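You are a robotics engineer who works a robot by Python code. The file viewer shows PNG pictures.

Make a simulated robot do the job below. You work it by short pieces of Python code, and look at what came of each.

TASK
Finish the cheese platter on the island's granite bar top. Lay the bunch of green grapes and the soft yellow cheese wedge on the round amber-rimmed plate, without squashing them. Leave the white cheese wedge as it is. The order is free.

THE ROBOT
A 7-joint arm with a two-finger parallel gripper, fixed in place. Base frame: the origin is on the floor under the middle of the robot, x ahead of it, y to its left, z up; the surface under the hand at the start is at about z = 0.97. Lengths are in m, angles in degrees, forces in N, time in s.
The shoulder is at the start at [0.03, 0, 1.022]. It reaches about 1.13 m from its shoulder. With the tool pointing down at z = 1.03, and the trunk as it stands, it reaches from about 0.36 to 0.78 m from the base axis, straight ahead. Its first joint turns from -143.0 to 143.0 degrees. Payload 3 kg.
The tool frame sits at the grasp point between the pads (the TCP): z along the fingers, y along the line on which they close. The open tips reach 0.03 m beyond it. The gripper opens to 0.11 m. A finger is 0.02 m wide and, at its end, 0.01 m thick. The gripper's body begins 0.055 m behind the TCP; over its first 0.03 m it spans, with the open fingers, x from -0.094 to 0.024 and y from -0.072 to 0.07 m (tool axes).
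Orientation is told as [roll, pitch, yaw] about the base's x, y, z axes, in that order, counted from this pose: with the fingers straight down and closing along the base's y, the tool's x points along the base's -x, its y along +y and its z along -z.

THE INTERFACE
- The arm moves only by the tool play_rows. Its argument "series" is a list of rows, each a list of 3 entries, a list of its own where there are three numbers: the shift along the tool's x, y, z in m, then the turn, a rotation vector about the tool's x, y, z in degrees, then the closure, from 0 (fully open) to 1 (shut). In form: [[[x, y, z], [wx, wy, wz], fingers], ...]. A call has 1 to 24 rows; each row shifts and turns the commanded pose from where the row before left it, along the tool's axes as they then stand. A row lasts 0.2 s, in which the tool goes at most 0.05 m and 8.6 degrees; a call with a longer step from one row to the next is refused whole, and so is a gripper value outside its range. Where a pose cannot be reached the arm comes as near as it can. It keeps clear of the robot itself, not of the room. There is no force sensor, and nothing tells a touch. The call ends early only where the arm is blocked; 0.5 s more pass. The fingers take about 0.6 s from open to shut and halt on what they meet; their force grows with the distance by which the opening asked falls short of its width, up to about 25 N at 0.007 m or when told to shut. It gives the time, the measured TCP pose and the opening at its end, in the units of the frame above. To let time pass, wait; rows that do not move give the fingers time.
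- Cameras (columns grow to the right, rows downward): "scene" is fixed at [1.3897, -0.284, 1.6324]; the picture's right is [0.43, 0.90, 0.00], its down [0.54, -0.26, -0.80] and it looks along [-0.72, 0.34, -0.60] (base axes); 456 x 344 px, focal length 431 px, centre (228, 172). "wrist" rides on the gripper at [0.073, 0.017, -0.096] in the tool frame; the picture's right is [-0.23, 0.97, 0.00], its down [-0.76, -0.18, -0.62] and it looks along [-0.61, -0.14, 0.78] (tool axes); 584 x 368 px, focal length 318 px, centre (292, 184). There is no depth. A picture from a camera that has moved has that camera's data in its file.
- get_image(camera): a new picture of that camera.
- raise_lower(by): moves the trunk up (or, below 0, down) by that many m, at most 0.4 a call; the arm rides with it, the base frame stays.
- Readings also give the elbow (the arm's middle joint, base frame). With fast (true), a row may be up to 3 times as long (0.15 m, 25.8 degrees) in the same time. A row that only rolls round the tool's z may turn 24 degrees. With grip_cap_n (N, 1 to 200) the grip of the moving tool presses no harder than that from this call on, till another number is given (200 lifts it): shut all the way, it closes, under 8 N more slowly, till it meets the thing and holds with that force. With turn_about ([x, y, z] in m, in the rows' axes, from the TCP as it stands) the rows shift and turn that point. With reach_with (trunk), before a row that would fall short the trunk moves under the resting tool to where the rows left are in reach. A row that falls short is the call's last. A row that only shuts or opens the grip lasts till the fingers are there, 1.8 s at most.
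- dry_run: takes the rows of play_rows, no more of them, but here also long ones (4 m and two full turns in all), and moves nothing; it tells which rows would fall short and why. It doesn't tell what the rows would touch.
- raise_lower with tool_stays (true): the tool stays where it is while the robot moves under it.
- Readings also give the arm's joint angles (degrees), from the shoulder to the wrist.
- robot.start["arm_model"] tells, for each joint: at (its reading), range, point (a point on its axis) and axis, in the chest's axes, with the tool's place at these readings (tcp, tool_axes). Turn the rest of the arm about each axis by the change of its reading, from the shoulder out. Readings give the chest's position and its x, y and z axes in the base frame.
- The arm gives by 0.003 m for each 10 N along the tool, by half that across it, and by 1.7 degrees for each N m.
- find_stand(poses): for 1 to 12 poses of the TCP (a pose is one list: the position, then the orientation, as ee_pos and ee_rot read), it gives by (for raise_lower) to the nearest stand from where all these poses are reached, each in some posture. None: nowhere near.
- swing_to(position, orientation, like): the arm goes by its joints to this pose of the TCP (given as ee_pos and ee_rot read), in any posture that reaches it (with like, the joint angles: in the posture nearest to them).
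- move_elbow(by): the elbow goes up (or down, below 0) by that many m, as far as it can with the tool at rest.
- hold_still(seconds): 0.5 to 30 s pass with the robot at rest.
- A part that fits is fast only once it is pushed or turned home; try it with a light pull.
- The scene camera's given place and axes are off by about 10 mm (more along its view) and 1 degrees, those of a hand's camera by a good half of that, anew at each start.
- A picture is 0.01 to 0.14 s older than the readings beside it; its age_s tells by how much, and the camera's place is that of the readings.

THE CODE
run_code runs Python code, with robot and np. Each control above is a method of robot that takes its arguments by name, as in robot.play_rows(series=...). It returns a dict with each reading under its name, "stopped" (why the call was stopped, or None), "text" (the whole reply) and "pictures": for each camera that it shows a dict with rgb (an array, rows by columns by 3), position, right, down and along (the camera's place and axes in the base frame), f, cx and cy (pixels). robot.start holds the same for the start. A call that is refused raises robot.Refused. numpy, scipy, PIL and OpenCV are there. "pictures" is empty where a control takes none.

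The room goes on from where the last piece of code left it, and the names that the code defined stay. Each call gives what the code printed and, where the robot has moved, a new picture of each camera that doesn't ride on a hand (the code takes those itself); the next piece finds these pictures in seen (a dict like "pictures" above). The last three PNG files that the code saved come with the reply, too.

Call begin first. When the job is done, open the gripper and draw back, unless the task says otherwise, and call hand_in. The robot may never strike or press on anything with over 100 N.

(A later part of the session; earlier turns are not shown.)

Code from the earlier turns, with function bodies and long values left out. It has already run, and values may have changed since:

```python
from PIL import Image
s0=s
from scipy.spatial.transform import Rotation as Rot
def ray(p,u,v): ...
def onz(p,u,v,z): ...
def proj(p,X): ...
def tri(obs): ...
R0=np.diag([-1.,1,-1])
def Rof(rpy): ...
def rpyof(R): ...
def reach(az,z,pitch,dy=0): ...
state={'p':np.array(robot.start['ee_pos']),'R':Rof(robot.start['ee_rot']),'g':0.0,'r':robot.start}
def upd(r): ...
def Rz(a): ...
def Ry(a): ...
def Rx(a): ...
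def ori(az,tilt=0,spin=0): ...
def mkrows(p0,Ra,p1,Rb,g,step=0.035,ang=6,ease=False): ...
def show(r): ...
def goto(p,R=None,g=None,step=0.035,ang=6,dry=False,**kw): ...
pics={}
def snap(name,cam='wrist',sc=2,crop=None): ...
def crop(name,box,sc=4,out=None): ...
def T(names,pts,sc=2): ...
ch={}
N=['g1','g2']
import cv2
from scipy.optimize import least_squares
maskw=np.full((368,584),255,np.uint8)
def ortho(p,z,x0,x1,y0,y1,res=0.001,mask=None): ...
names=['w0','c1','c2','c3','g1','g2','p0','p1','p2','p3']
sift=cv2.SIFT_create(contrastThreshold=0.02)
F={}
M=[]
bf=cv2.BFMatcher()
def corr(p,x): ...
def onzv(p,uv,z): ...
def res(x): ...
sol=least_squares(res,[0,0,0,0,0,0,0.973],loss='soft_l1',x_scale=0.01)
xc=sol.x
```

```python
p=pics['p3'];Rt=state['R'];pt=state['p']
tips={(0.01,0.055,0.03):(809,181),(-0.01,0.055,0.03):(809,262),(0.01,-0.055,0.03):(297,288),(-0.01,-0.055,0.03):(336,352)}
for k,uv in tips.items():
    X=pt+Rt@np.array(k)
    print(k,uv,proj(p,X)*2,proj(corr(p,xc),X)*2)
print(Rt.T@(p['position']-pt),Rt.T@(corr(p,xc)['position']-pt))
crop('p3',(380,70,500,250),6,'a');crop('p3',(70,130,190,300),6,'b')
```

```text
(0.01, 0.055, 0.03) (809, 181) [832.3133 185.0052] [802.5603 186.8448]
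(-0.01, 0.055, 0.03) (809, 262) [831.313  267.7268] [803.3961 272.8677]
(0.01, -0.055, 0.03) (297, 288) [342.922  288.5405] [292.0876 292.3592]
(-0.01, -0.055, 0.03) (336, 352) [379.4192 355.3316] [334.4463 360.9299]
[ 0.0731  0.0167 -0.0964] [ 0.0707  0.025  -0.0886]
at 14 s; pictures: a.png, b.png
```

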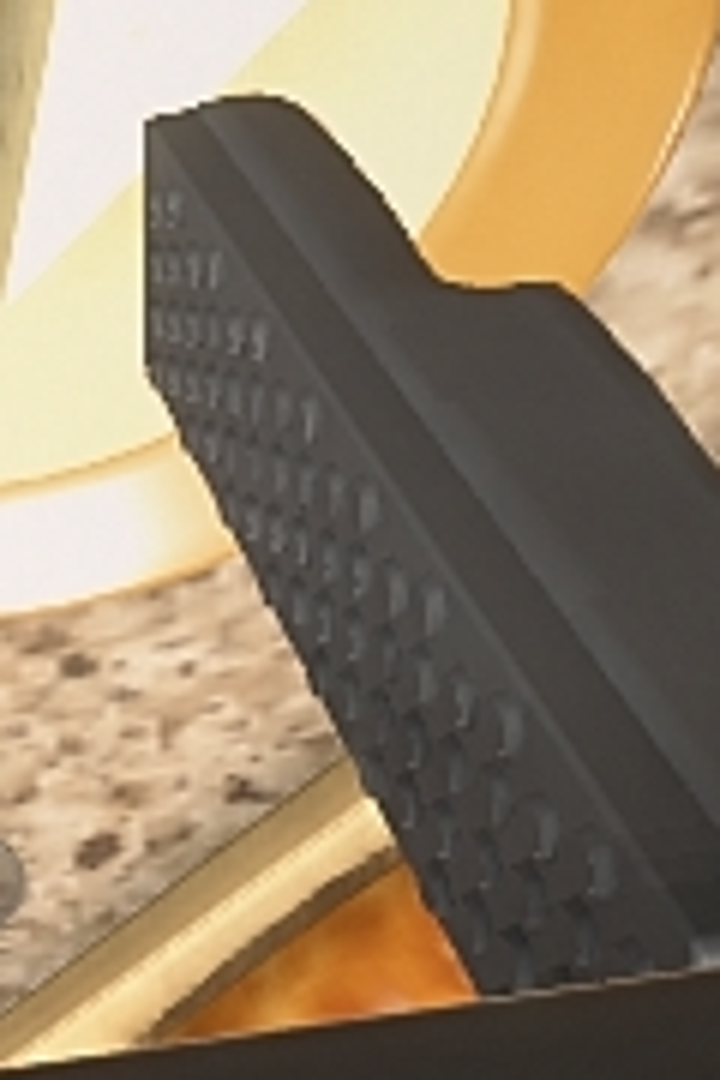

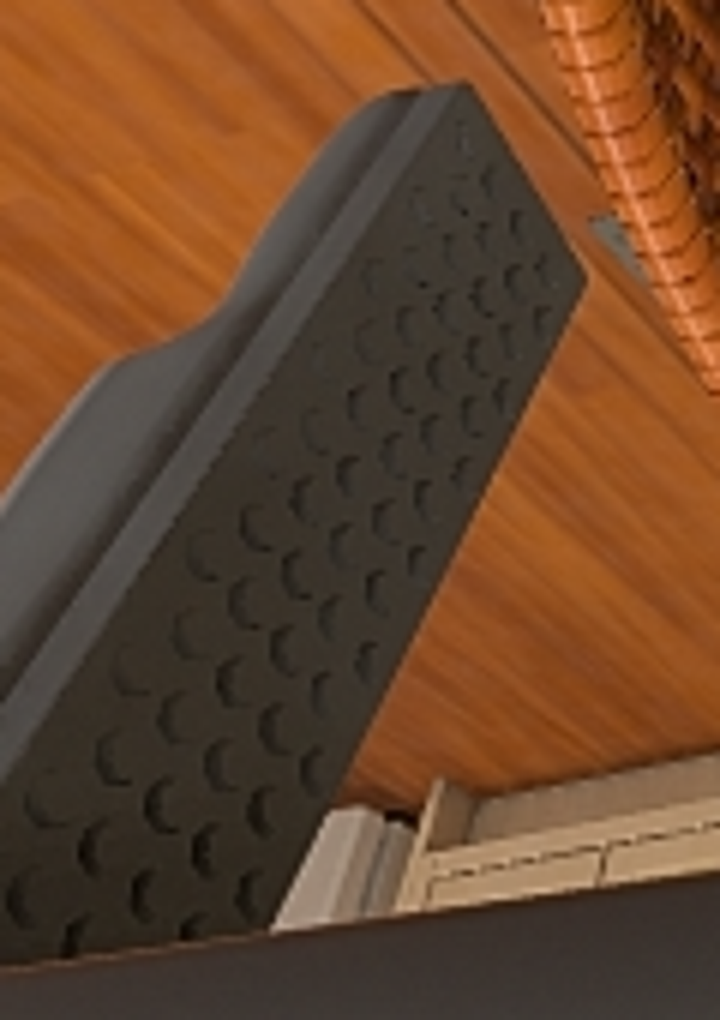

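```python
ptip=pics['p3'];Rtip=Rt.copy();pttip=pt.copy()
def res2(x):
    out=[res(x)]
    for k,uv in tips.items():
        k=np.array(k);k[2]=x[7];k[0]=np.sign(k[0])*x[8]
        out.append((proj(corr(ptip,x),pttip+Rtip@k)-np.array(uv)/2)/1.0)
    out.append([(x[7]-0.03)/0.001,(x[8]-0.01)/0.001])
    return np.concatenate(out)
sol=least_squares(res2,list(xc)+[0.03,0.01],loss='soft_l1',x_scale=0.01)
xc=sol.x;print(np.degrees(xc[:3]),xc[3:],res2(xc)[-10:])
cp=lambda n: corr(pics[n],xc)
def T(names,pts,sc=2): return tri([(cp(n),u/sc,v/sc) for n,(u,v) in zip(names,pts)])
N=['c1','c2','c3']
for k,pts in dict(A=[(712,313),(588,371),(777,327)],Ab=[(709,289),(586,338),(766,293)],B=[(553,321),(408,378),(593,308)],Bb=[(555,295),(416,345),(594,274)],C=[(524,370),(380,430),(538,357)],D=[(542,401),(408,463),(550,395)],E=[(577,399),(447,462),(592,398)]).items():
    ch[k],e=T(N,pts);print(k,ch[k],e)
N=['g1','g2'];gr={}
for k,pts in dict(cap=[(187,243),(349,152)],tip=[(593,130),(799,29)],g1=[(537,209),(730,118)],g2=[(581,216),(779,125)],g3=[(544,279),(735,197)],g4=[(510,292),(693,211)],g5=[(485,320),(660,245)],g6=[(422,333),(580,265)],g7=[(420,287),(574,217)],g8=[(636,224),(826,140)],g9=[(473,236),(641,157)],g10=[(511,188),(694,100)],g11=[(540,325),(719,254)],g12=[(507,349),(679,277)],g13=[(471,362),(638,292)],g14=[(554,149),(751,52)],g15=[(621,150),(820,57)],stem=[(414,378),(561,319)]).items():
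    gr[k],e=T(N,pts);print(k,gr[k],e)
N=['p0','p1','p2','p3'];wc={}
for k,pts in dict(tip=[(418,332),(671,197),(745,318),(761,240)],b1=[(388,238),(647,78),(730,180),(794,56)]).items():
    wc[k],e=T(N,pts);print(k,wc[k],e)
print(T(['p0','p1','p2','p3'],[(484,464),(712,357),(773,478),(730,437)]))
def omap(p,z,x0,x1,y0,y1,res=0.0004,grid=0.02):
    im=ortho(p,z,x0,x1,y0,y1,res)[0].copy()
    for x in np.arange(np.ceil(x0/grid)*grid,x1,grid):
        r=int(round((x1-x)/res));cv2.line(im,(0,r),(im.shape[1],r),(0,120,255),1);cv2.putText(im,'%.2f'%x,(2,r-2),0,0.4,(0,0,255),1)
    for y in np.arange(np.ceil(y0/grid)*grid,y1,grid):
        c=int(round((y1-y)/res));cv2.line(im,(c,0),(c,im.shape[0]),(0,120,255),1);cv2.putText(im,'%.2f'%y,(c+2,12),0,0.4,(0,0,255),1)
    return im
Image.fromarray(omap(cp('p1'),0.975,0.68,1.0,-0.40,-0.06)).save('m1.png')
Image.fromarray(omap(cp('g2'),1.0,0.58,0.80,0.06,0.28,0.0003)).save('m2.png')
```

```text
[-1.0649  0.0535 -0.1966] [ 0.0082 -0.0034  0.0057  0.9684  0.0306  0.0095] [-3.257   1.0814 -2.8567  1.1696  0.3139  0.0422  0.5344  0.4618  0.6211
 -0.5373]
A [0.6967 0.5051 0.9946] [array([0.9, 0.4]), array([-0.7, -0.7]), array([-0.4,  0.1])]
Ab [0.6953 0.5046 0.973 ] [array([-0.6, -0.3]), array([ 0.4, -0.2]), array([0.2, 0.6])]
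B [0.7303 0.4311 0.993 ] [array([1.1, 0.5]), array([-0.7, -0.4]), array([-0.5, -0.3])]
Bb [0.7269 0.4302 0.9736] [array([0.8, 0.3]), array([-0.5, -0.2]), array([-0.5, -0.2])]
C [0.7656 0.425  0.9951] [array([-0.1,  0.4]), array([-0. , -0.4]), array([0.1, 0. ])]
D [0.7836 0.4415 0.9958] [array([0.3, 0.5]), array([-0.3, -0.4]), array([-0. , -0.2])]
E [0.7746 0.4595 0.9966] [array([0.4, 0.6]), array([-0.3, -0.7]), array([-0.1,  0.1])]
cap [0.6727 0.0629 1.0179] [array([0.4, 0.5]), array([-0.4, -0.7])]
tip [0.6326 0.2191 0.9928] [array([0.4, 0.9]), array([-0.3, -1.1])]
g1 [0.6601 0.1979 1.0047] [array([0.3, 0.6]), array([-0.2, -0.8])]
g2 [0.6611 0.2153 1.0073] [array([0.2, 0.5]), array([-0.2, -0.6])]
g3 [0.6833 0.2013 1.0195] [array([0.3, 0.8]), array([-0.3, -0.9])]
g4 [0.6902 0.1872 1.0184] [array([0.1, 0.3]), array([-0.1, -0.4])]
g5 [0.7041 0.1763 1.0193] [array([0.2, 0.5]), array([-0.2, -0.6])]
g6 [0.7202 0.1458 1.0086] [array([0.3, 0.6]), array([-0.3, -0.7])]
g7 [0.7081 0.1427 0.9896] [array([0.3, 0.6]), array([-0.3, -0.8])]
g8 [0.6702 0.2387 0.9945] [array([0.2, 0.5]), array([-0.2, -0.6])]
g9 [0.6817 0.1688 0.9884] [array([0.3, 0.6]), array([-0.3, -0.8])]
g10 [0.6584 0.1865 0.99  ] [array([0.4, 0.8]), array([-0.3, -1. ])]
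g11 [0.707  0.1996 1.0186] [array([0.4, 1.1]), array([-0.4, -1.2])]
g12 [0.7168 0.1851 1.0221] [array([0. , 0.1]), array([-0. , -0.2])]
g13 [0.7233 0.1694 1.0237] [array([0. , 0.1]), array([-0.1, -0.2])]
g14 [0.6408 0.2041 0.9919] [array([0.3, 0.8]), array([-0.3, -1. ])]
g15 [0.6424 0.2309 0.9865] [array([0.4, 1.1]), array([-0.4, -1.3])]
stem [0.7482 0.1383 1.0075] [array([0.3, 0.7]), array([-0.3, -0.9])]
tip [ 0.8532 -0.2298  0.9996] [array([0. , 0.6]), array([-0.2,  0.8]), array([-0.1, -1.4]), array([ 0.5, -0.5])]
b1 [ 0.7729 -0.2097  0.9983] [array([-0.1,  0.5]), array([ 0.6, -0.1]), array([-0.3, -0.5]), array([-0.4, -0.2])]
(array([ 1.0534, -0.2679,  0.9699]), [array([-0. ,  0.1]), array([ 0.1, -0.1]), array([-0. ,  0.5]), array([-0. , -0.6])])
at 14 s; pictures: m1.png, m2.png
```

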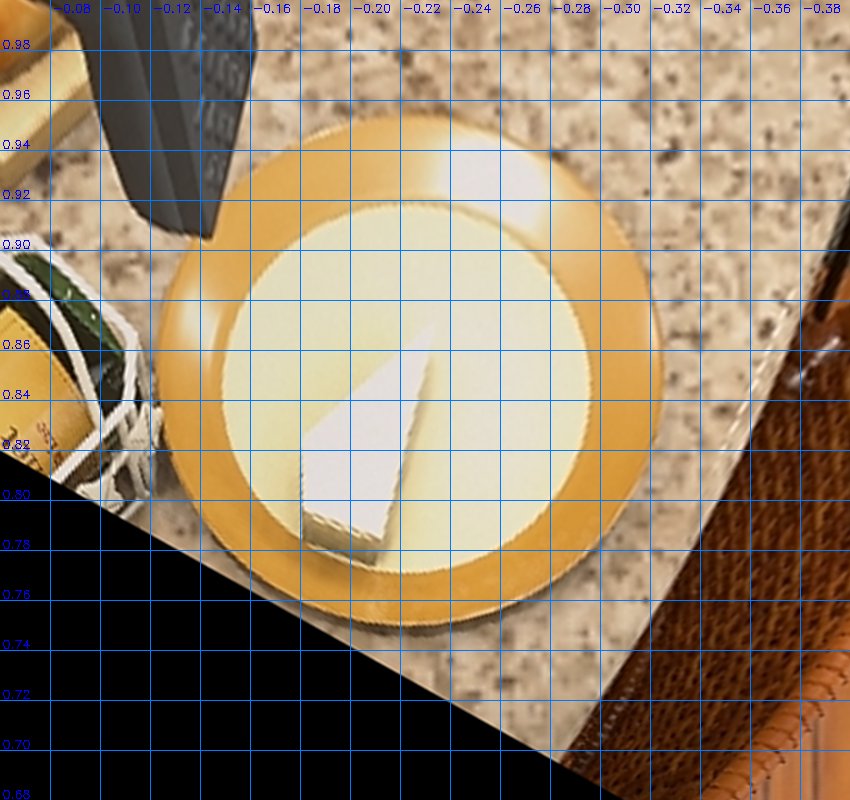

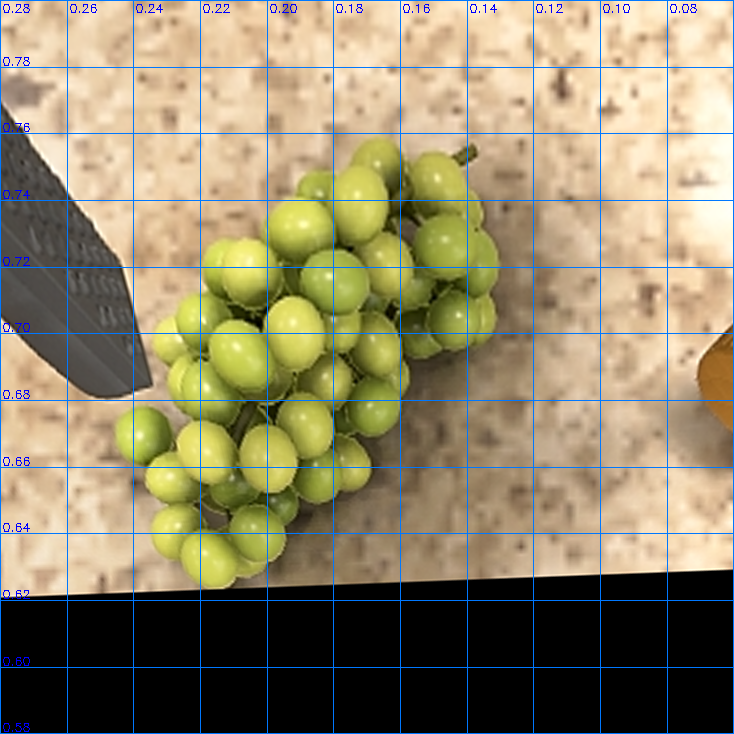

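```python
def sample(img,uv):
    return cv2.remap(img,(uv[:,0]-0.5).astype(np.float32)[:,None],(uv[:,1]-0.5).astype(np.float32)[:,None],cv2.INTER_LINEAR)[:,0]
def projv(p,X):
    q=X-p['position'];z=q@p['along'];return np.stack([p['cx']+p['f']*(q@p['right'])/z,p['cy']+p['f']*(q@p['down'])/z],1)
def edgepts(n,c,z,r0,r1,sign):
    p=cp(n);img=p['rgb'].astype(np.float32);sat=(img[...,0]-img[...,2])/(img[...,0]+1)
    out=[]
    for a in np.radians(np.arange(0,360,3)):
        rs=np.linspace(r0,r1,60);X=np.stack([c[0]+rs*np.cos(a),c[1]+rs*np.sin(a),np.full(60,z)],1)
        uv=projv(p,X)
        if uv.min()<2 or uv[:,0].max()>580 or uv[:,1].max()>364 or sample(maskw,uv).min()<255: continue
        s=sample(sat,uv);g=np.convolve(np.gradient(s),np.ones(5)/5,'same')*sign;i=g.argmax()
        if g[i]>0.02: out.append(uv[i])
    return np.array(out)
for nm,z,r0,r1,sg in (('inner',0.975,0.064,0.084,1),('outer',0.985,0.088,0.112,-1)):
    E={n:edgepts(n,(0.845,-0.223),z,r0,r1,sg) for n in ('p0','p1','p2','p3')}
    def f(x): return np.concatenate([np.linalg.norm(onzv(cp(n),E[n],x[2])[:,:2]-x[:2],axis=1)-x[3] for n in E])*1000
    s=least_squares(f,[0.845,-0.223,z,(r0+r1)/2],loss='cauchy',f_scale=0.5,x_scale=0.01);print(nm,s.x,np.median(abs(s.fun)),[len(e) for e in E.values()])
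crop('p1',(300,15,380,115),9,'a');crop('p3',(360,0,460,130),8,'b');crop('p0',(180,95,250,180),10,'c')
```

```text
inner [ 0.8447 -0.2223  0.9753  0.0736] 0.2347919299808751 [114, 107, 83, 90]
outer [ 0.8448 -0.222   0.9851  0.0996] 0.8410013759828916 [77, 75, 75, 64]
at 14 s; pictures: a.png, b.png, c.png
```

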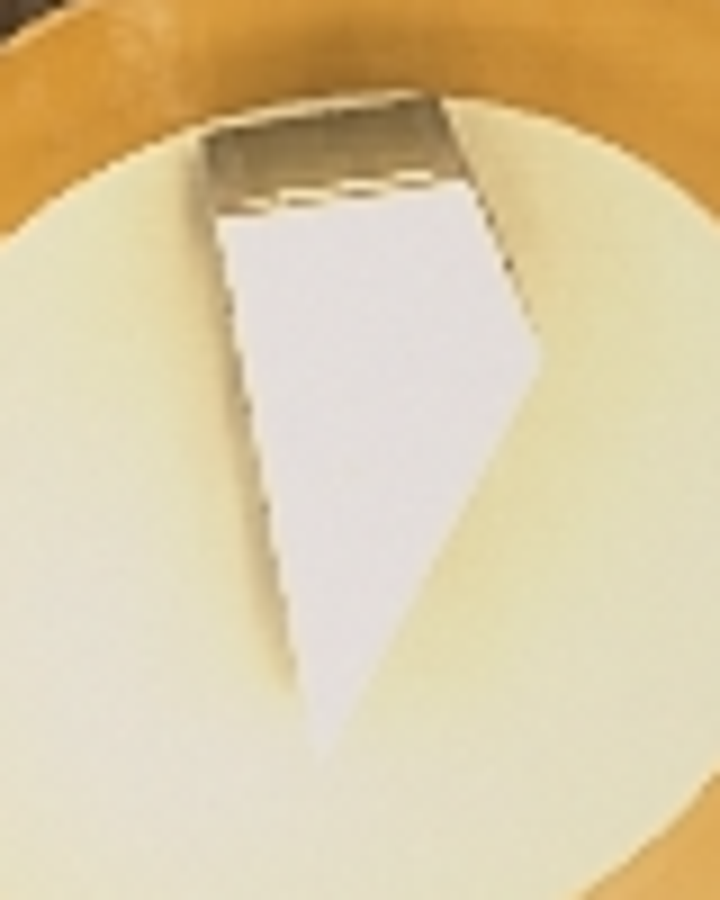

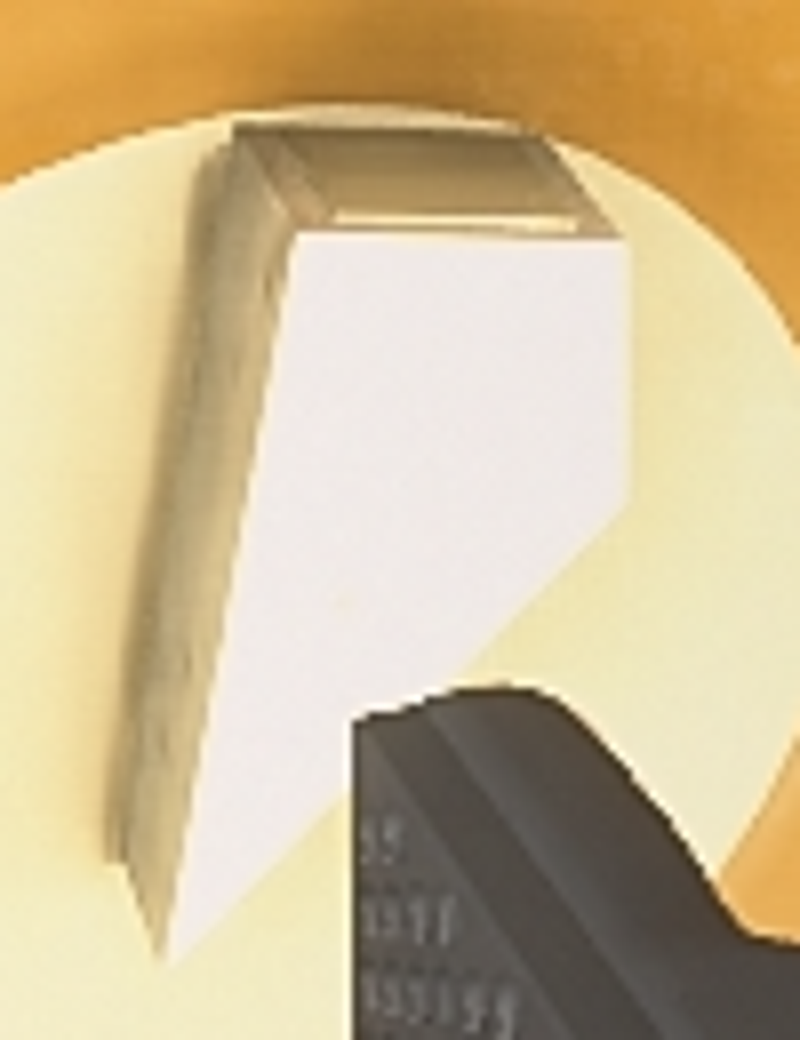

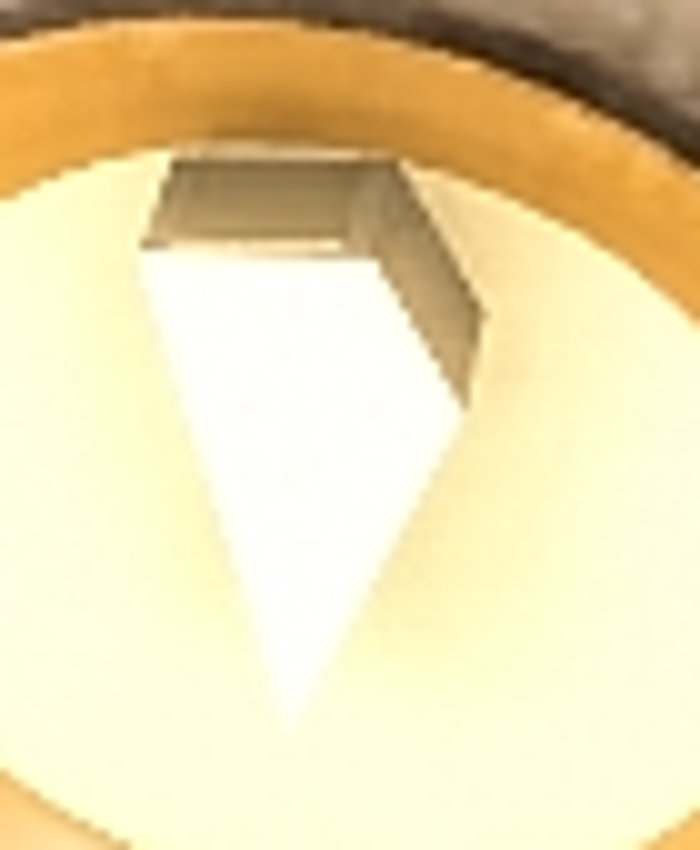

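```python
def cc(n,o,sc,u,v): return (cp(n),o[0]+u/sc,o[1]+v/sc)
W=[]
for a,b,c in [((320,768),(168,970),(292,735)),((215,215),(297,232),(138,250)),((468,180),(628,240),(378,258)),((545,355),(630,503),(467,412))]:
    X,e=tri([cc('p1',(300,15),9,*a),cc('p3',(360,0),8,*b),cc('p0',(180,95),10,*c)]);W.append(X);print(X,e)
W=np.array(W)
# rack: handle crossing points
print('rack handle tip',tri([(cp('p0'),632/2,351/2),(cp('p1'),1020/2,140/2)]))
print('rack handle2',tri([(cp('p0'),610/2,337/2),(cp('p1'),1000/2,118/2)]))
print('rack corner',tri([(cp('p2'),978/2,225/2),(cp('p3'),1068/2,163/2),(cp('p1'),842/2,113/2)]))
print('rack leaf',tri([(cp('p2'),950/2,157/2),(cp('p3'),1050/2,75/2)]))
print('rack foot',tri([(cp('p2'),921/2,118/2),(cp('p3'),1005/2,85/2)]))
am=robot.start['arm_model']
at=np.array(am['at']);PT=np.array(am['point']);AX=np.array(am['axis']);RG=np.array(am['range'])
def fk(q,chz=1.1048,allp=False):
    p=np.array(am['tcp']);R=np.array(am['tool_axes']).T;pts=[]
    for i in range(6,-1,-1):
        Q=Rot.from_rotvec(AX[i]*np.radians(q[i]-at[i])).as_matrix()
        p=Q@(p-PT[i])+PT[i];R=Q@R;pts=[Q@(x-PT[i])+PT[i] for x in pts]+[PT[i]]
    o=np.array([0.0016,0,chz])
    return (p+o,R,np.array(pts[::-1])+o) if allp else (p+o,R)
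q=state['r']['joint angles'];p,R=fk(q,state['r']['chest position'][2]);print(p,rpyof(R),state['p'],rpyof(state['R']))
print(fk([-45.1, 22.1, 6.8, 0.2, -5.6, 37.5, -2.5])[0],[0.6186, 0.3983, 1.1724])
```

```text
[ 0.8544 -0.2301  1.0011] [array([0. , 0.4]), array([0.2, 0.4]), array([-0.1, -0.6])]
[ 0.7729 -0.2097  0.9994] [array([0.3, 0.4]), array([-0.2, -0.6]), array([-0.1, -0.1])]
[ 0.7845 -0.1803  0.9987] [array([0.2, 0.1]), array([-0.1,  0.1]), array([-0.1, -0.2])]
[ 0.8108 -0.1797  0.9997] [array([0.1, 0.3]), array([ 0. , -0.5]), array([-0., -0.])]
rack handle tip (array([ 0.8336, -0.0643,  1.0983]), [array([0. , 0.2]), array([-0.1, -0.2])])
rack handle2 (array([ 0.8161, -0.0727,  1.1009]), [array([-0.1, -0.4]), array([0.2, 0.5])])
rack corner (array([ 0.8282, -0.1223,  1.03  ]), [array([0.7, 0.2]), array([-0.3, -1.1]), array([-0.2,  0.5])])
rack leaf (array([ 0.806 , -0.1219,  1.0067]), [array([0.2, 0.2]), array([-0.2, -0.3])])
rack foot (array([ 0.8195, -0.1181,  0.9667]), [array([ 2.8, 10.3]), array([ -0.3, -13. ])])
[ 0.7026 -0.2795  1.082 ] [-0.4521 -9.6993 -5.2399] [ 0.7322 -0.2909  1.1589] [-0.4 -9.4 -5.2]
[0.6056 0.3875 1.1092] [0.6186, 0.3983, 1.1724]
at 14 s; pictures: none, as the robot has not moved
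```

```python
def ok(p,R):
    return robot.find_stand(poses=[list(map(float,p))+list(map(float,rpyof(R)))])['by']
def ori2(az,T,roll=0): return Rz(az)@Rx(roll)@Ry(-T)@R0   # roll>0: tips lean to the tool's left
for az,G in ((-30,(0.742,0.4514)),(-20,(0.749,0.449)),(-10,(0.752,0.447))):
    for roll in (0,5,10):
        f=Rz(az)[:,0];out=[]
        for Tt in (20,25,30,35,40,45):
            R=ori2(az,Tt,roll);tip=np.array([G[0],G[1],0.985]);p=tip-R[:,2]*0.02
            out.append((Tt,ok(p,R),ok(p+[0,0,0.05],R)))
        print(az,roll,out)
```

```text
-30 0 [(20, None, None), (25, None, None), (30, None, None), (35, None, None), (40, None, None), (45, None, None)]
-30 5 [(20, None, None), (25, None, None), (30, None, None), (35, 0.0, 0.0), (40, 0.0, 0.0), (45, 0.0, 0.0)]
-30 10 [(20, 0.0, None), (25, 0.0, 0.0), (30, 0.0, 0.0), (35, 0.0, 0.0), (40, 0.0, 0.0), (45, 0.0, 0.0)]
-20 0 [(20, None, None), (25, None, None), (30, None, None), (35, 0.0, 0.0), (40, 0.0, 0.0), (45, 0.0, 0.0)]
-20 5 [(20, None, None), (25, 0.0, None), (30, 0.0, 0.0), (35, 0.0, 0.0), (40, 0.0, 0.0), (45, 0.0, 0.0)]
-20 10 [(20, 0.0, 0.0), (25, 0.0, 0.0), (30, 0.0, 0.0), (35, 0.0, 0.0), (40, 0.0, 0.0), (45, 0.0, 0.0)]
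-10 0 [(20, None, None), (25, 0.0, None), (30, 0.0, 0.0), (35, 0.0, 0.0), (40, 0.0, 0.0), (45, 0.0, 0.0)]
-10 5 [(20, 0.0, None), (25, 0.0, 0.0), (30, 0.0, 0.0), (35, 0.0, 0.0), (40, 0.0, 0.0), (45, 0.0, 0.0)]
-10 10 [(20, 0.0, 0.0), (25, 0.0, 0.0), (30, 0.0, 0.0), (35, 0.0, 0.0), (40, 0.0, 0.0), (45, 0.0, 0.0)]
at 14 s; pictures: scene
```

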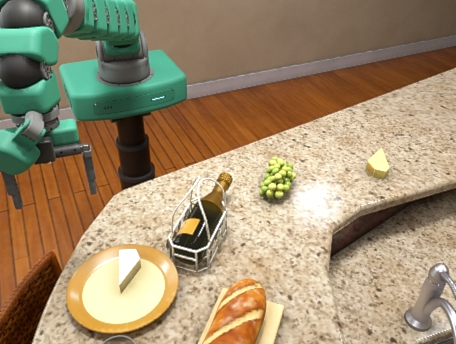

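```python
goto([0.70,-0.25,1.25],ori(-10,20))
goto([0.70,0.05,1.25],ori(-10,25))
goto([0.70,0.42,1.16],ori(-20,35),dry=True)
goto([0.70,0.42,1.16],ori(-20,35))
snap('k0')
def grip(g,n=1,**kw):
    state['g']=g
    r=robot.play_rows(series=[[[0,0,0],[0,0,0],float(g)]]*n,**kw);upd(r);show(r);return r
grip(0.4)
snap('k1')
snap('ks','scene',6,(280,40,440,200))
```

```text
t 14.7 pos [0.6997, -0.248, 1.2486] rot [0.0, -20.3, -9.9] w 0.1099 q [-1.9, 14.6, 14.6, 7.6, -16.3, 27.1, -13.5] chest 1.1023 stopped None
t 17.0 pos [0.6977, 0.0474, 1.2503] rot [0.2, -24.9, -10.0] w 0.1099 q [-9.9, 10.5, 2.0, 15.8, -12.0, 20.5, 20.7] chest 1.1028 stopped None
ERR 0.0034842502780368496 0.22360677504512655 time: 17.0
ee_pos: [0.6977, 0.0474, 1.2503]
ee_rot: [0.2, -24.9, -10.0]
grip_width: 0.1099
joint angles: [-9.9, 10.5, 2.0, 15.8, -12.0, 20.5, 20.7]
elbow: [0.3678, 0.0358, 1.5224]
joints allow a turn about the tool's z of: [160.0, -190.0]
trunk travel left (down, up): [-0.4, 0.09]
chest position: [0.0001, 0.0004, 1.1028]
chest axes: [[1.0, 0.0, -0.0005], [0.0, 1.0, 0.0003], [0.0005, -0.0003, 1.0]]
every row is in reach
t 19.6 pos [0.7, 0.4195, 1.1619] rot [0.2, -35.1, -20.4] w 0.1099 q [-20.9, 22.7, -14.2, 2.0, -22.3, 29.3, 67.3] chest 1.1047 stopped None
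t 20.4 pos [0.7002, 0.4196, 1.1617] rot [0.1, -35.1, -20.3] w 0.0665 q [-20.9, 22.7, -14.2, 2.0, -22.3, 29.4, 67.2] chest 1.1047 stopped None
at 20 s; pictures: scene, k0.png, k1.png, ks.png
```

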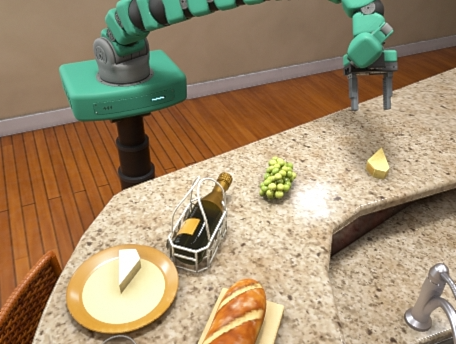

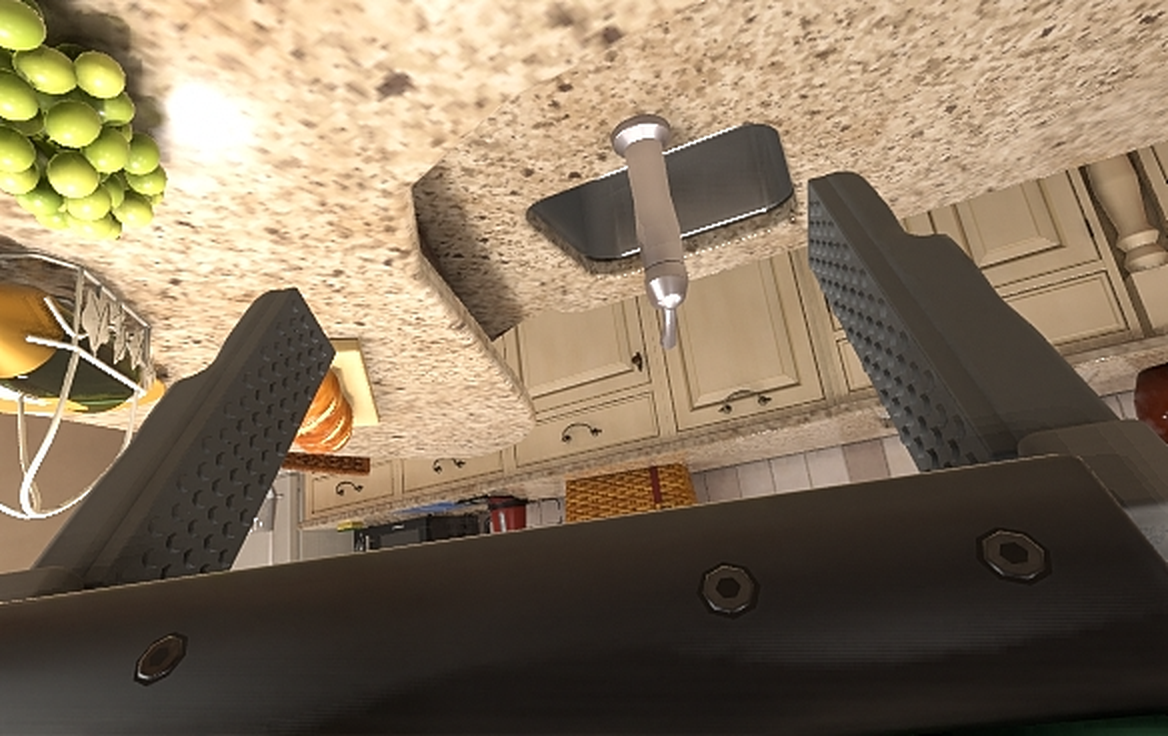

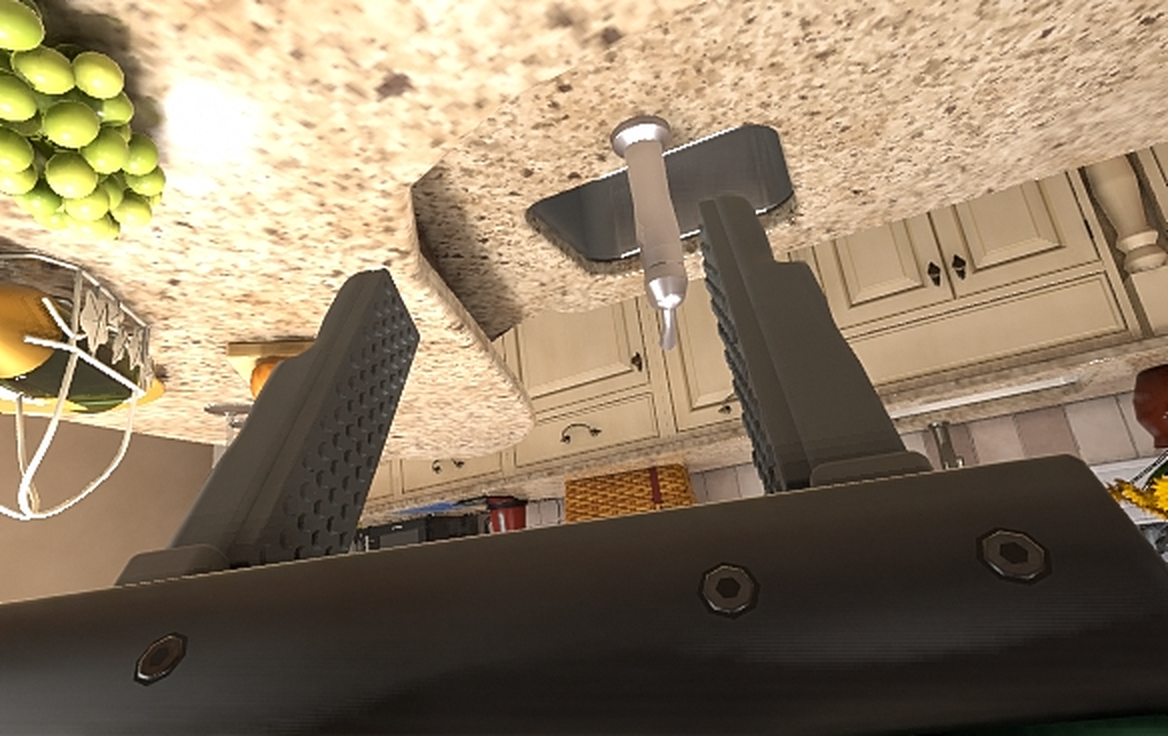

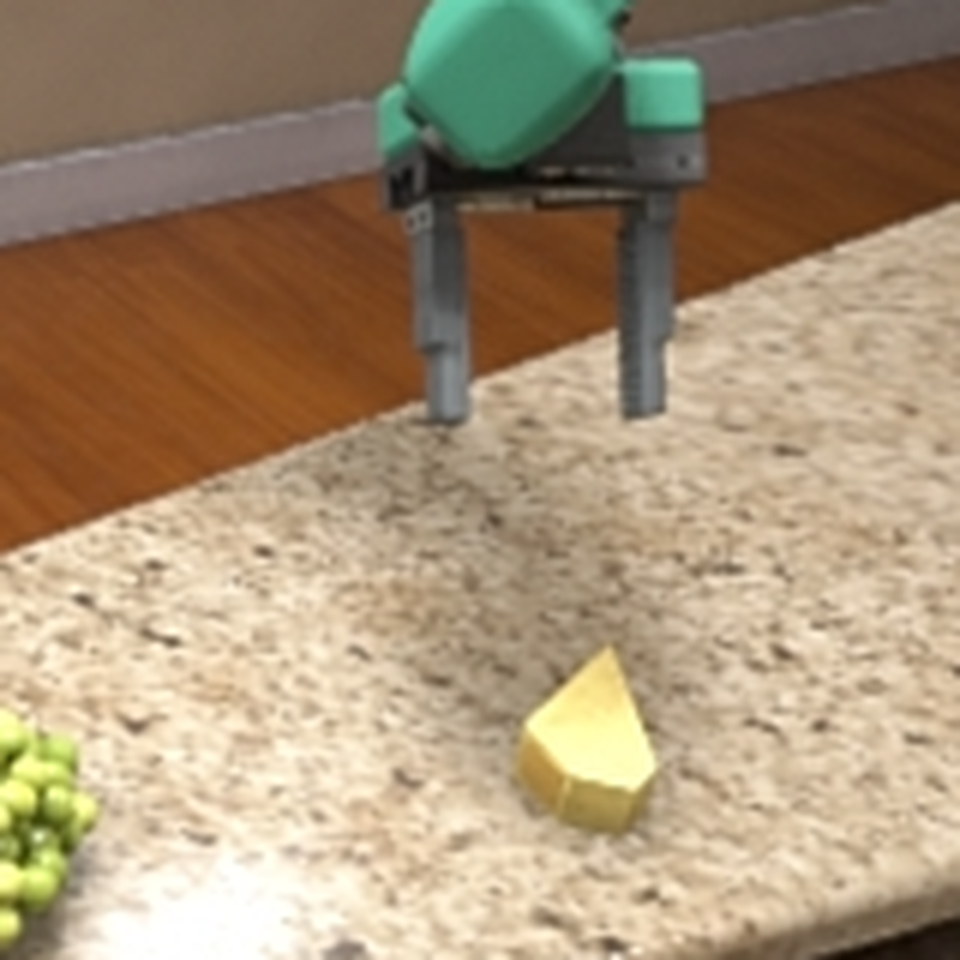

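```python
YC=np.array([ch[k][:2] for k in 'ABCDE'])
def centroid(P):
    x,y=P.T;x1,y1=np.roll(x,-1),np.roll(y,-1);c=x*y1-x1*y;A=c.sum()/2
    return np.array([((x+x1)*c).sum(),((y+y1)*c).sum()])/(6*A),abs(A)
print(centroid(YC))
def R2(a): return Rz(a)[:2,:2]
eEA=YC[4]-YC[0];aEA=np.degrees(np.arctan2(eEA[1],eEA[0]));print('aEA',aEA)
L=(YC-YC[1])@R2(aEA);wY=L[0,1];L[:,1]-=wY/2;print(L,centroid(L))
PC=np.array([0.8447,-0.2222])
def dens(P,n=15): return np.concatenate([np.linspace(P[i],P[(i+1)%len(P)],n) for i in range(len(P))])
def pd(P,Q):
    a=min(-cv2.pointPolygonTest((Q*1000).astype(np.float32),tuple(map(float,x*1000)),True) for x in dens(P,6))
    b=min(-cv2.pointPolygonTest((P*1000).astype(np.float32),tuple(map(float,x*1000)),True) for x in dens(Q,6))
    return min(a,b)/1000
W2=W[:,:2]
FR=np.array([[-0.016,-wY/2],[0.016,-wY/2],[0.016,-wY/2-0.014],[-0.016,-wY/2-0.018]])
for az in (-30,-25,-20,-15,-10,-5,0,5):
    best=None
    for x in np.arange(0.86,0.905,0.002):
        for y in np.arange(-0.225,-0.17,0.002):
            g=np.array([x,y]);P=L@R2(az).T+g
            rm=np.linalg.norm(P-PC,axis=1).max()
            if best is not None and rm>best[0]: continue
            if pd(P,W2)>0.005 and pd(FR@R2(az).T+g,W2)>0.004: best=(rm,g,np.linalg.norm(P-PC,axis=1))
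    g=best[1];R=ori(az,35);tip=np.r_[g+R2(az)@[0.008,0],0.986];p=tip-0.03*R[:,2]
    print(az,best,'tcp',p,ok(p,R),'cam',p+R@[0.0705,0.025,-0.0893])
```

```text
(array([0.742 , 0.4577]), np.float64(0.002985569369255925))
aEA -30.364455004412417
[[-0.0664  0.0234]
 [ 0.     -0.0234]
 [ 0.0335 -0.0109]
 [ 0.0407  0.0125]
 [ 0.0239  0.0234]] (array([-0.0034,  0.0054]), np.float64(0.002985569369255945))
-30 (np.float64(0.07549361637530443), array([ 0.878, -0.223]), array([0.0541, 0.0302, 0.063 , 0.0755, 0.0661])) tcp [ 0.87   -0.2184  1.0106] 0.0 cam [ 0.7882 -0.1423  1.0433]
-25 (np.float64(0.07560153071754996), array([ 0.878, -0.221]), array([0.0533, 0.0308, 0.0633, 0.0756, 0.066 ])) tcp [ 0.8697 -0.2171  1.0106] 0.0 cam [ 0.7815 -0.1484  1.0433]
-20 (np.float64(0.07581576433427485), array([ 0.878, -0.219]), array([0.0523, 0.0315, 0.0638, 0.0758, 0.066 ])) tcp [ 0.8693 -0.2159  1.0106] 0.0 cam [ 0.7755 -0.1551  1.0433]
-15 (np.float64(0.07414383074226064), array([ 0.876, -0.217]), array([0.0524, 0.0307, 0.0624, 0.0741, 0.0642])) tcp [ 0.8671 -0.2146  1.0106] 0.0 cam [ 0.7683 -0.1623  1.0433]
-10 (np.float64(0.0769083714974587), array([ 0.878, -0.213]), array([0.052 , 0.0324, 0.0648, 0.0769, 0.0671])) tcp [ 0.8689 -0.2114  1.0106] 0.0 cam [ 0.766  -0.1679  1.0433]
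-5 (np.float64(0.08001669483507814), array([ 0.878, -0.203]), array([0.0573, 0.0315, 0.066 , 0.08  , 0.0717])) tcp [ 0.8688 -0.2022  1.0106] 0.0 cam [ 0.7625 -0.1678  1.0433]
0 (np.float64(0.08220248410195717), array([ 0.876, -0.195]), array([0.0616, 0.0315, 0.0668, 0.0822, 0.0749])) tcp [ 0.8668 -0.195   1.0106] 0.0 cam [ 0.7578 -0.17    1.0433]
5 (np.float64(0.08378558576148594), array([ 0.87 , -0.185]), array([0.0695, 0.0307, 0.0664, 0.0838, 0.0783])) tcp [ 0.8608 -0.1858  1.0106] 0.0 cam [ 0.7501 -0.1704  1.0433]
at 20 s; pictures: scene
```

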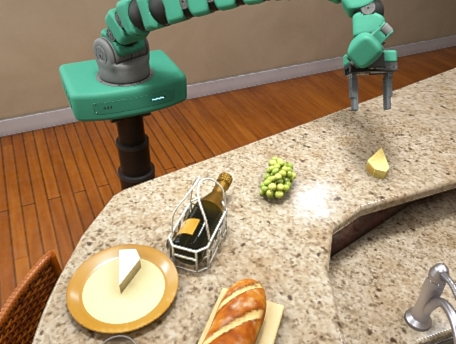

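```python
grip(0.0)
goto([0.62,0.27,1.16],ori(-33,0))
snap('g3')
goto([0.69,0.19,1.16],ori(-33,0))
snap('g4')
goto([0.60,0.22,1.10],ori(-33,10))
snap('g5')
```

```text
t 21.1 pos [0.7002, 0.4193, 1.1622] rot [0.1, -35.1, -20.3] w 0.1101 q [-20.9, 22.7, -14.2, 2.0, -22.2, 29.4, 67.1] chest 1.1047 stopped None
t 23.5 pos [0.6218, 0.2706, 1.1568] rot [0.0, -0.1, -32.7] w 0.1101 q [-21.9, 15.8, -1.8, 11.0, 2.5, 29.4, 57.1] chest 1.1047 stopped None
ERR 0.0037202150475475525 0.3162277298936322 time: 23.5
ee_pos: [0.6218, 0.2706, 1.1568]
ee_rot: [0.0, -0.1, -32.7]
grip_width: 0.1101
joint angles: [-21.9, 15.8, -1.8, 11.0, 2.5, 29.4, 57.1]
elbow: [0.4098, 0.1766, 1.4588]
joints allow a turn about the tool's z of: [110.0, -230.0]
trunk travel left (down, up): [-0.4, 0.09]
chest position: [0.0006, -0.0005, 1.1047]
chest axes: [[1.0, 0.0, -0.0006], [0.0, 1.0, -0.0001], [0.0006, 0.0001, 1.0]]
t 24.8 pos [0.6894, 0.1889, 1.1618] rot [0.0, 0.0, -33.1] w 0.1101 q [-16.9, 18.8, 0.5, 6.3, -0.6, 32.8, 49.0] chest 1.1047 stopped None
t 26.1 pos [0.6027, 0.2215, 1.0986] rot [-0.1, -10.2, -33.0] w 0.1101 q [-19.1, 12.9, -5.1, 18.5, -0.8, 20.5, 59.4] chest 1.1047 stopped None
ERR 0.0033911649915626912 0.22360677504513152 time: 26.1
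ee_pos: [0.6027, 0.2215, 1.0986]
ee_rot: [-0.1, -10.2, -33.0]
grip_width: 0.1101
joint angles: [-19.1, 12.9, -5.1, 18.5, -0.8, 20.5, 59.4]
elbow: [0.3726, 0.171, 1.4584]
joints allow a turn about the tool's z of: [120.0, -240.0]
trunk travel left (down, up): [-0.4, 0.09]
chest position: [0.0005, -0.0007, 1.1047]
chest axes: [[1.0, 0.0, -0.0005], [0.0, 1.0, 0.0001], [0.0005, -0.0001, 1.0]]
at 26 s; pictures: scene, g3.png, g4.png, g5.png
```

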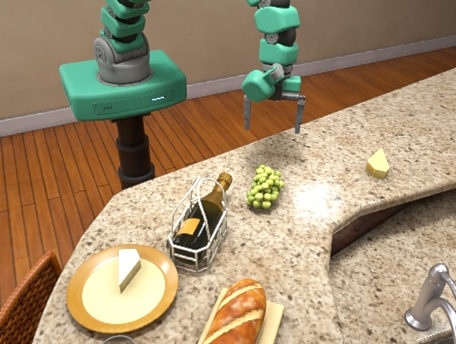

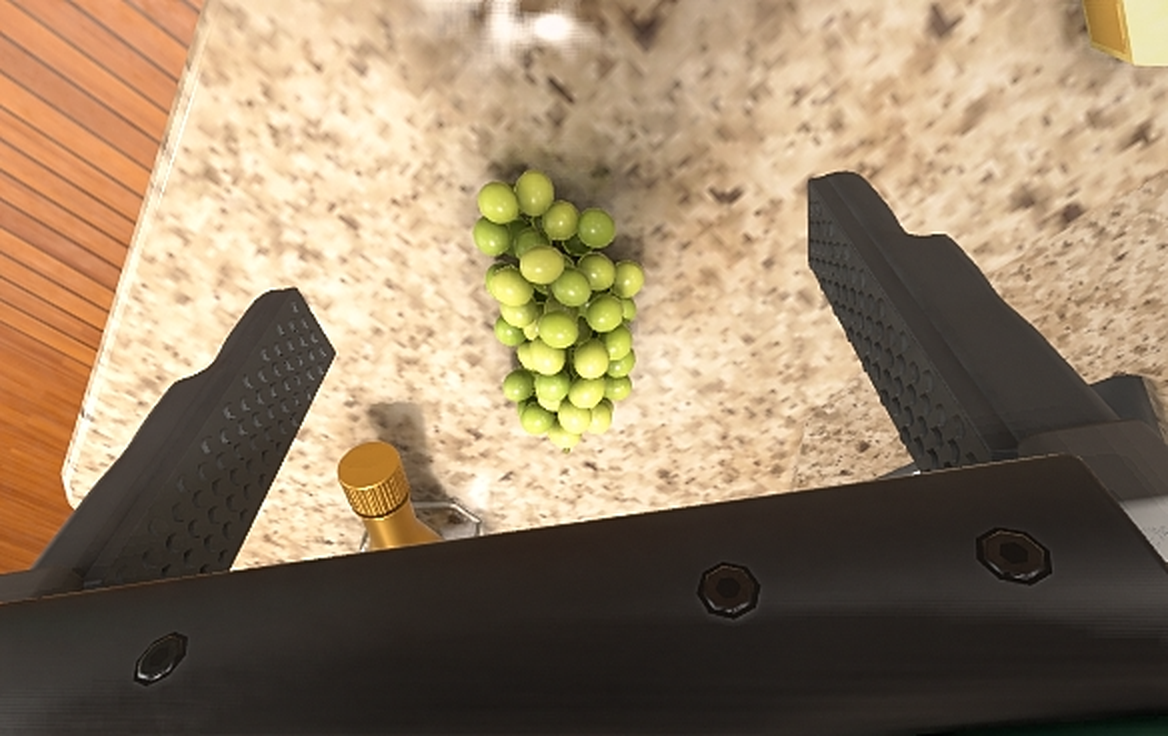

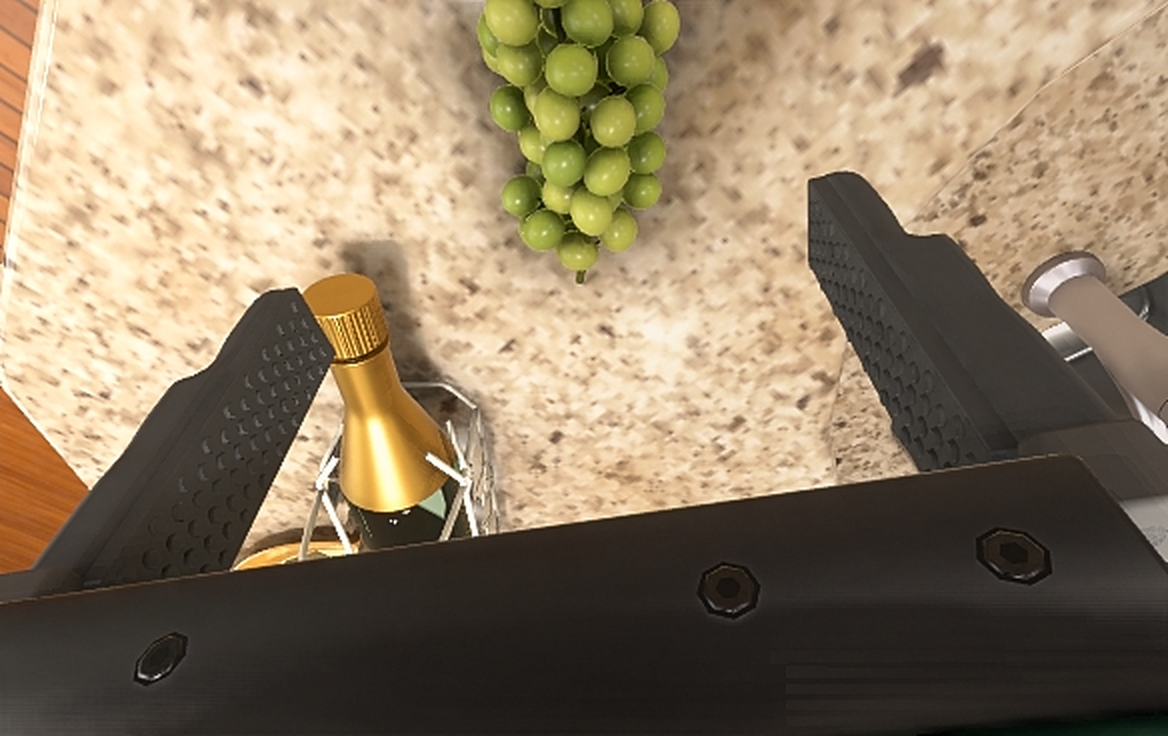

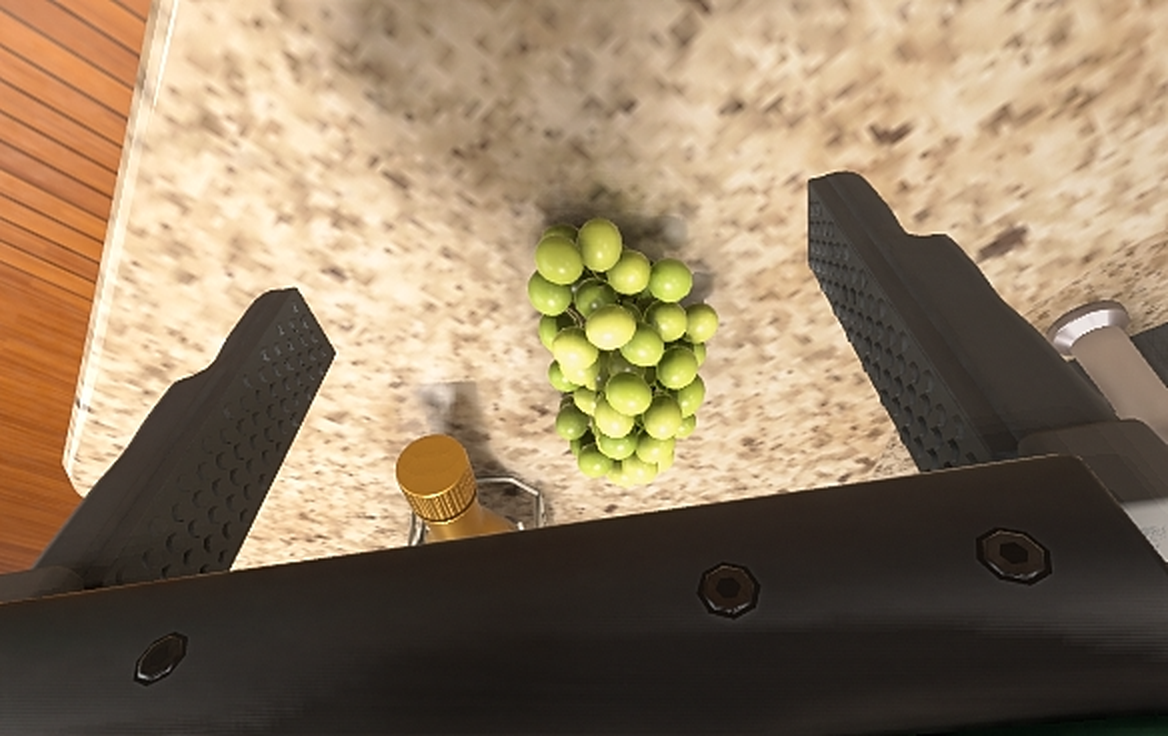

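```python
def overlay(n,pts,sc=1,col=(255,0,0)):
    im=cv2.resize(pics[n]['rgb'],None,fx=sc,fy=sc,interpolation=cv2.INTER_CUBIC)
    for X in pts:
        u,v=proj(cp(n),X)*sc
        if abs(u)<5000 and abs(v)<5000: cv2.circle(im,(int(u),int(v)),3,col,-1)
    return im
G0=[gr[k] for k in gr]
ims=[overlay(n,G0) for n in ('w0','c1','p0','k1','g3','g5')]
Image.fromarray(np.vstack([np.hstack(ims[:2]),np.hstack(ims[2:4]),np.hstack(ims[4:])])).save('o.png')
a=robot.get_image(camera='scene')['pictures']['scene']['rgb']
r=robot.hold_still(seconds=4);upd(r);show(r)
snap('g6')
b=robot.get_image(camera='scene')['pictures']['scene']['rgb']
Image.fromarray(np.hstack([x[140:230,220:320] for x in (s0['rgb'],pics['ks']['rgb'],a,b)])).resize((1600,360),Image.BICUBIC).save('o2.png')
```

```text
t 30.3 pos [0.6028, 0.2215, 1.0985] rot [-0.1, -10.1, -33.0] w 0.1101 q [-19.1, 12.9, -5.1, 18.5, -0.8, 20.6, 59.3] chest 1.1047 stopped None
at 30 s; pictures: scene, o.png, g6.png, o2.png
```

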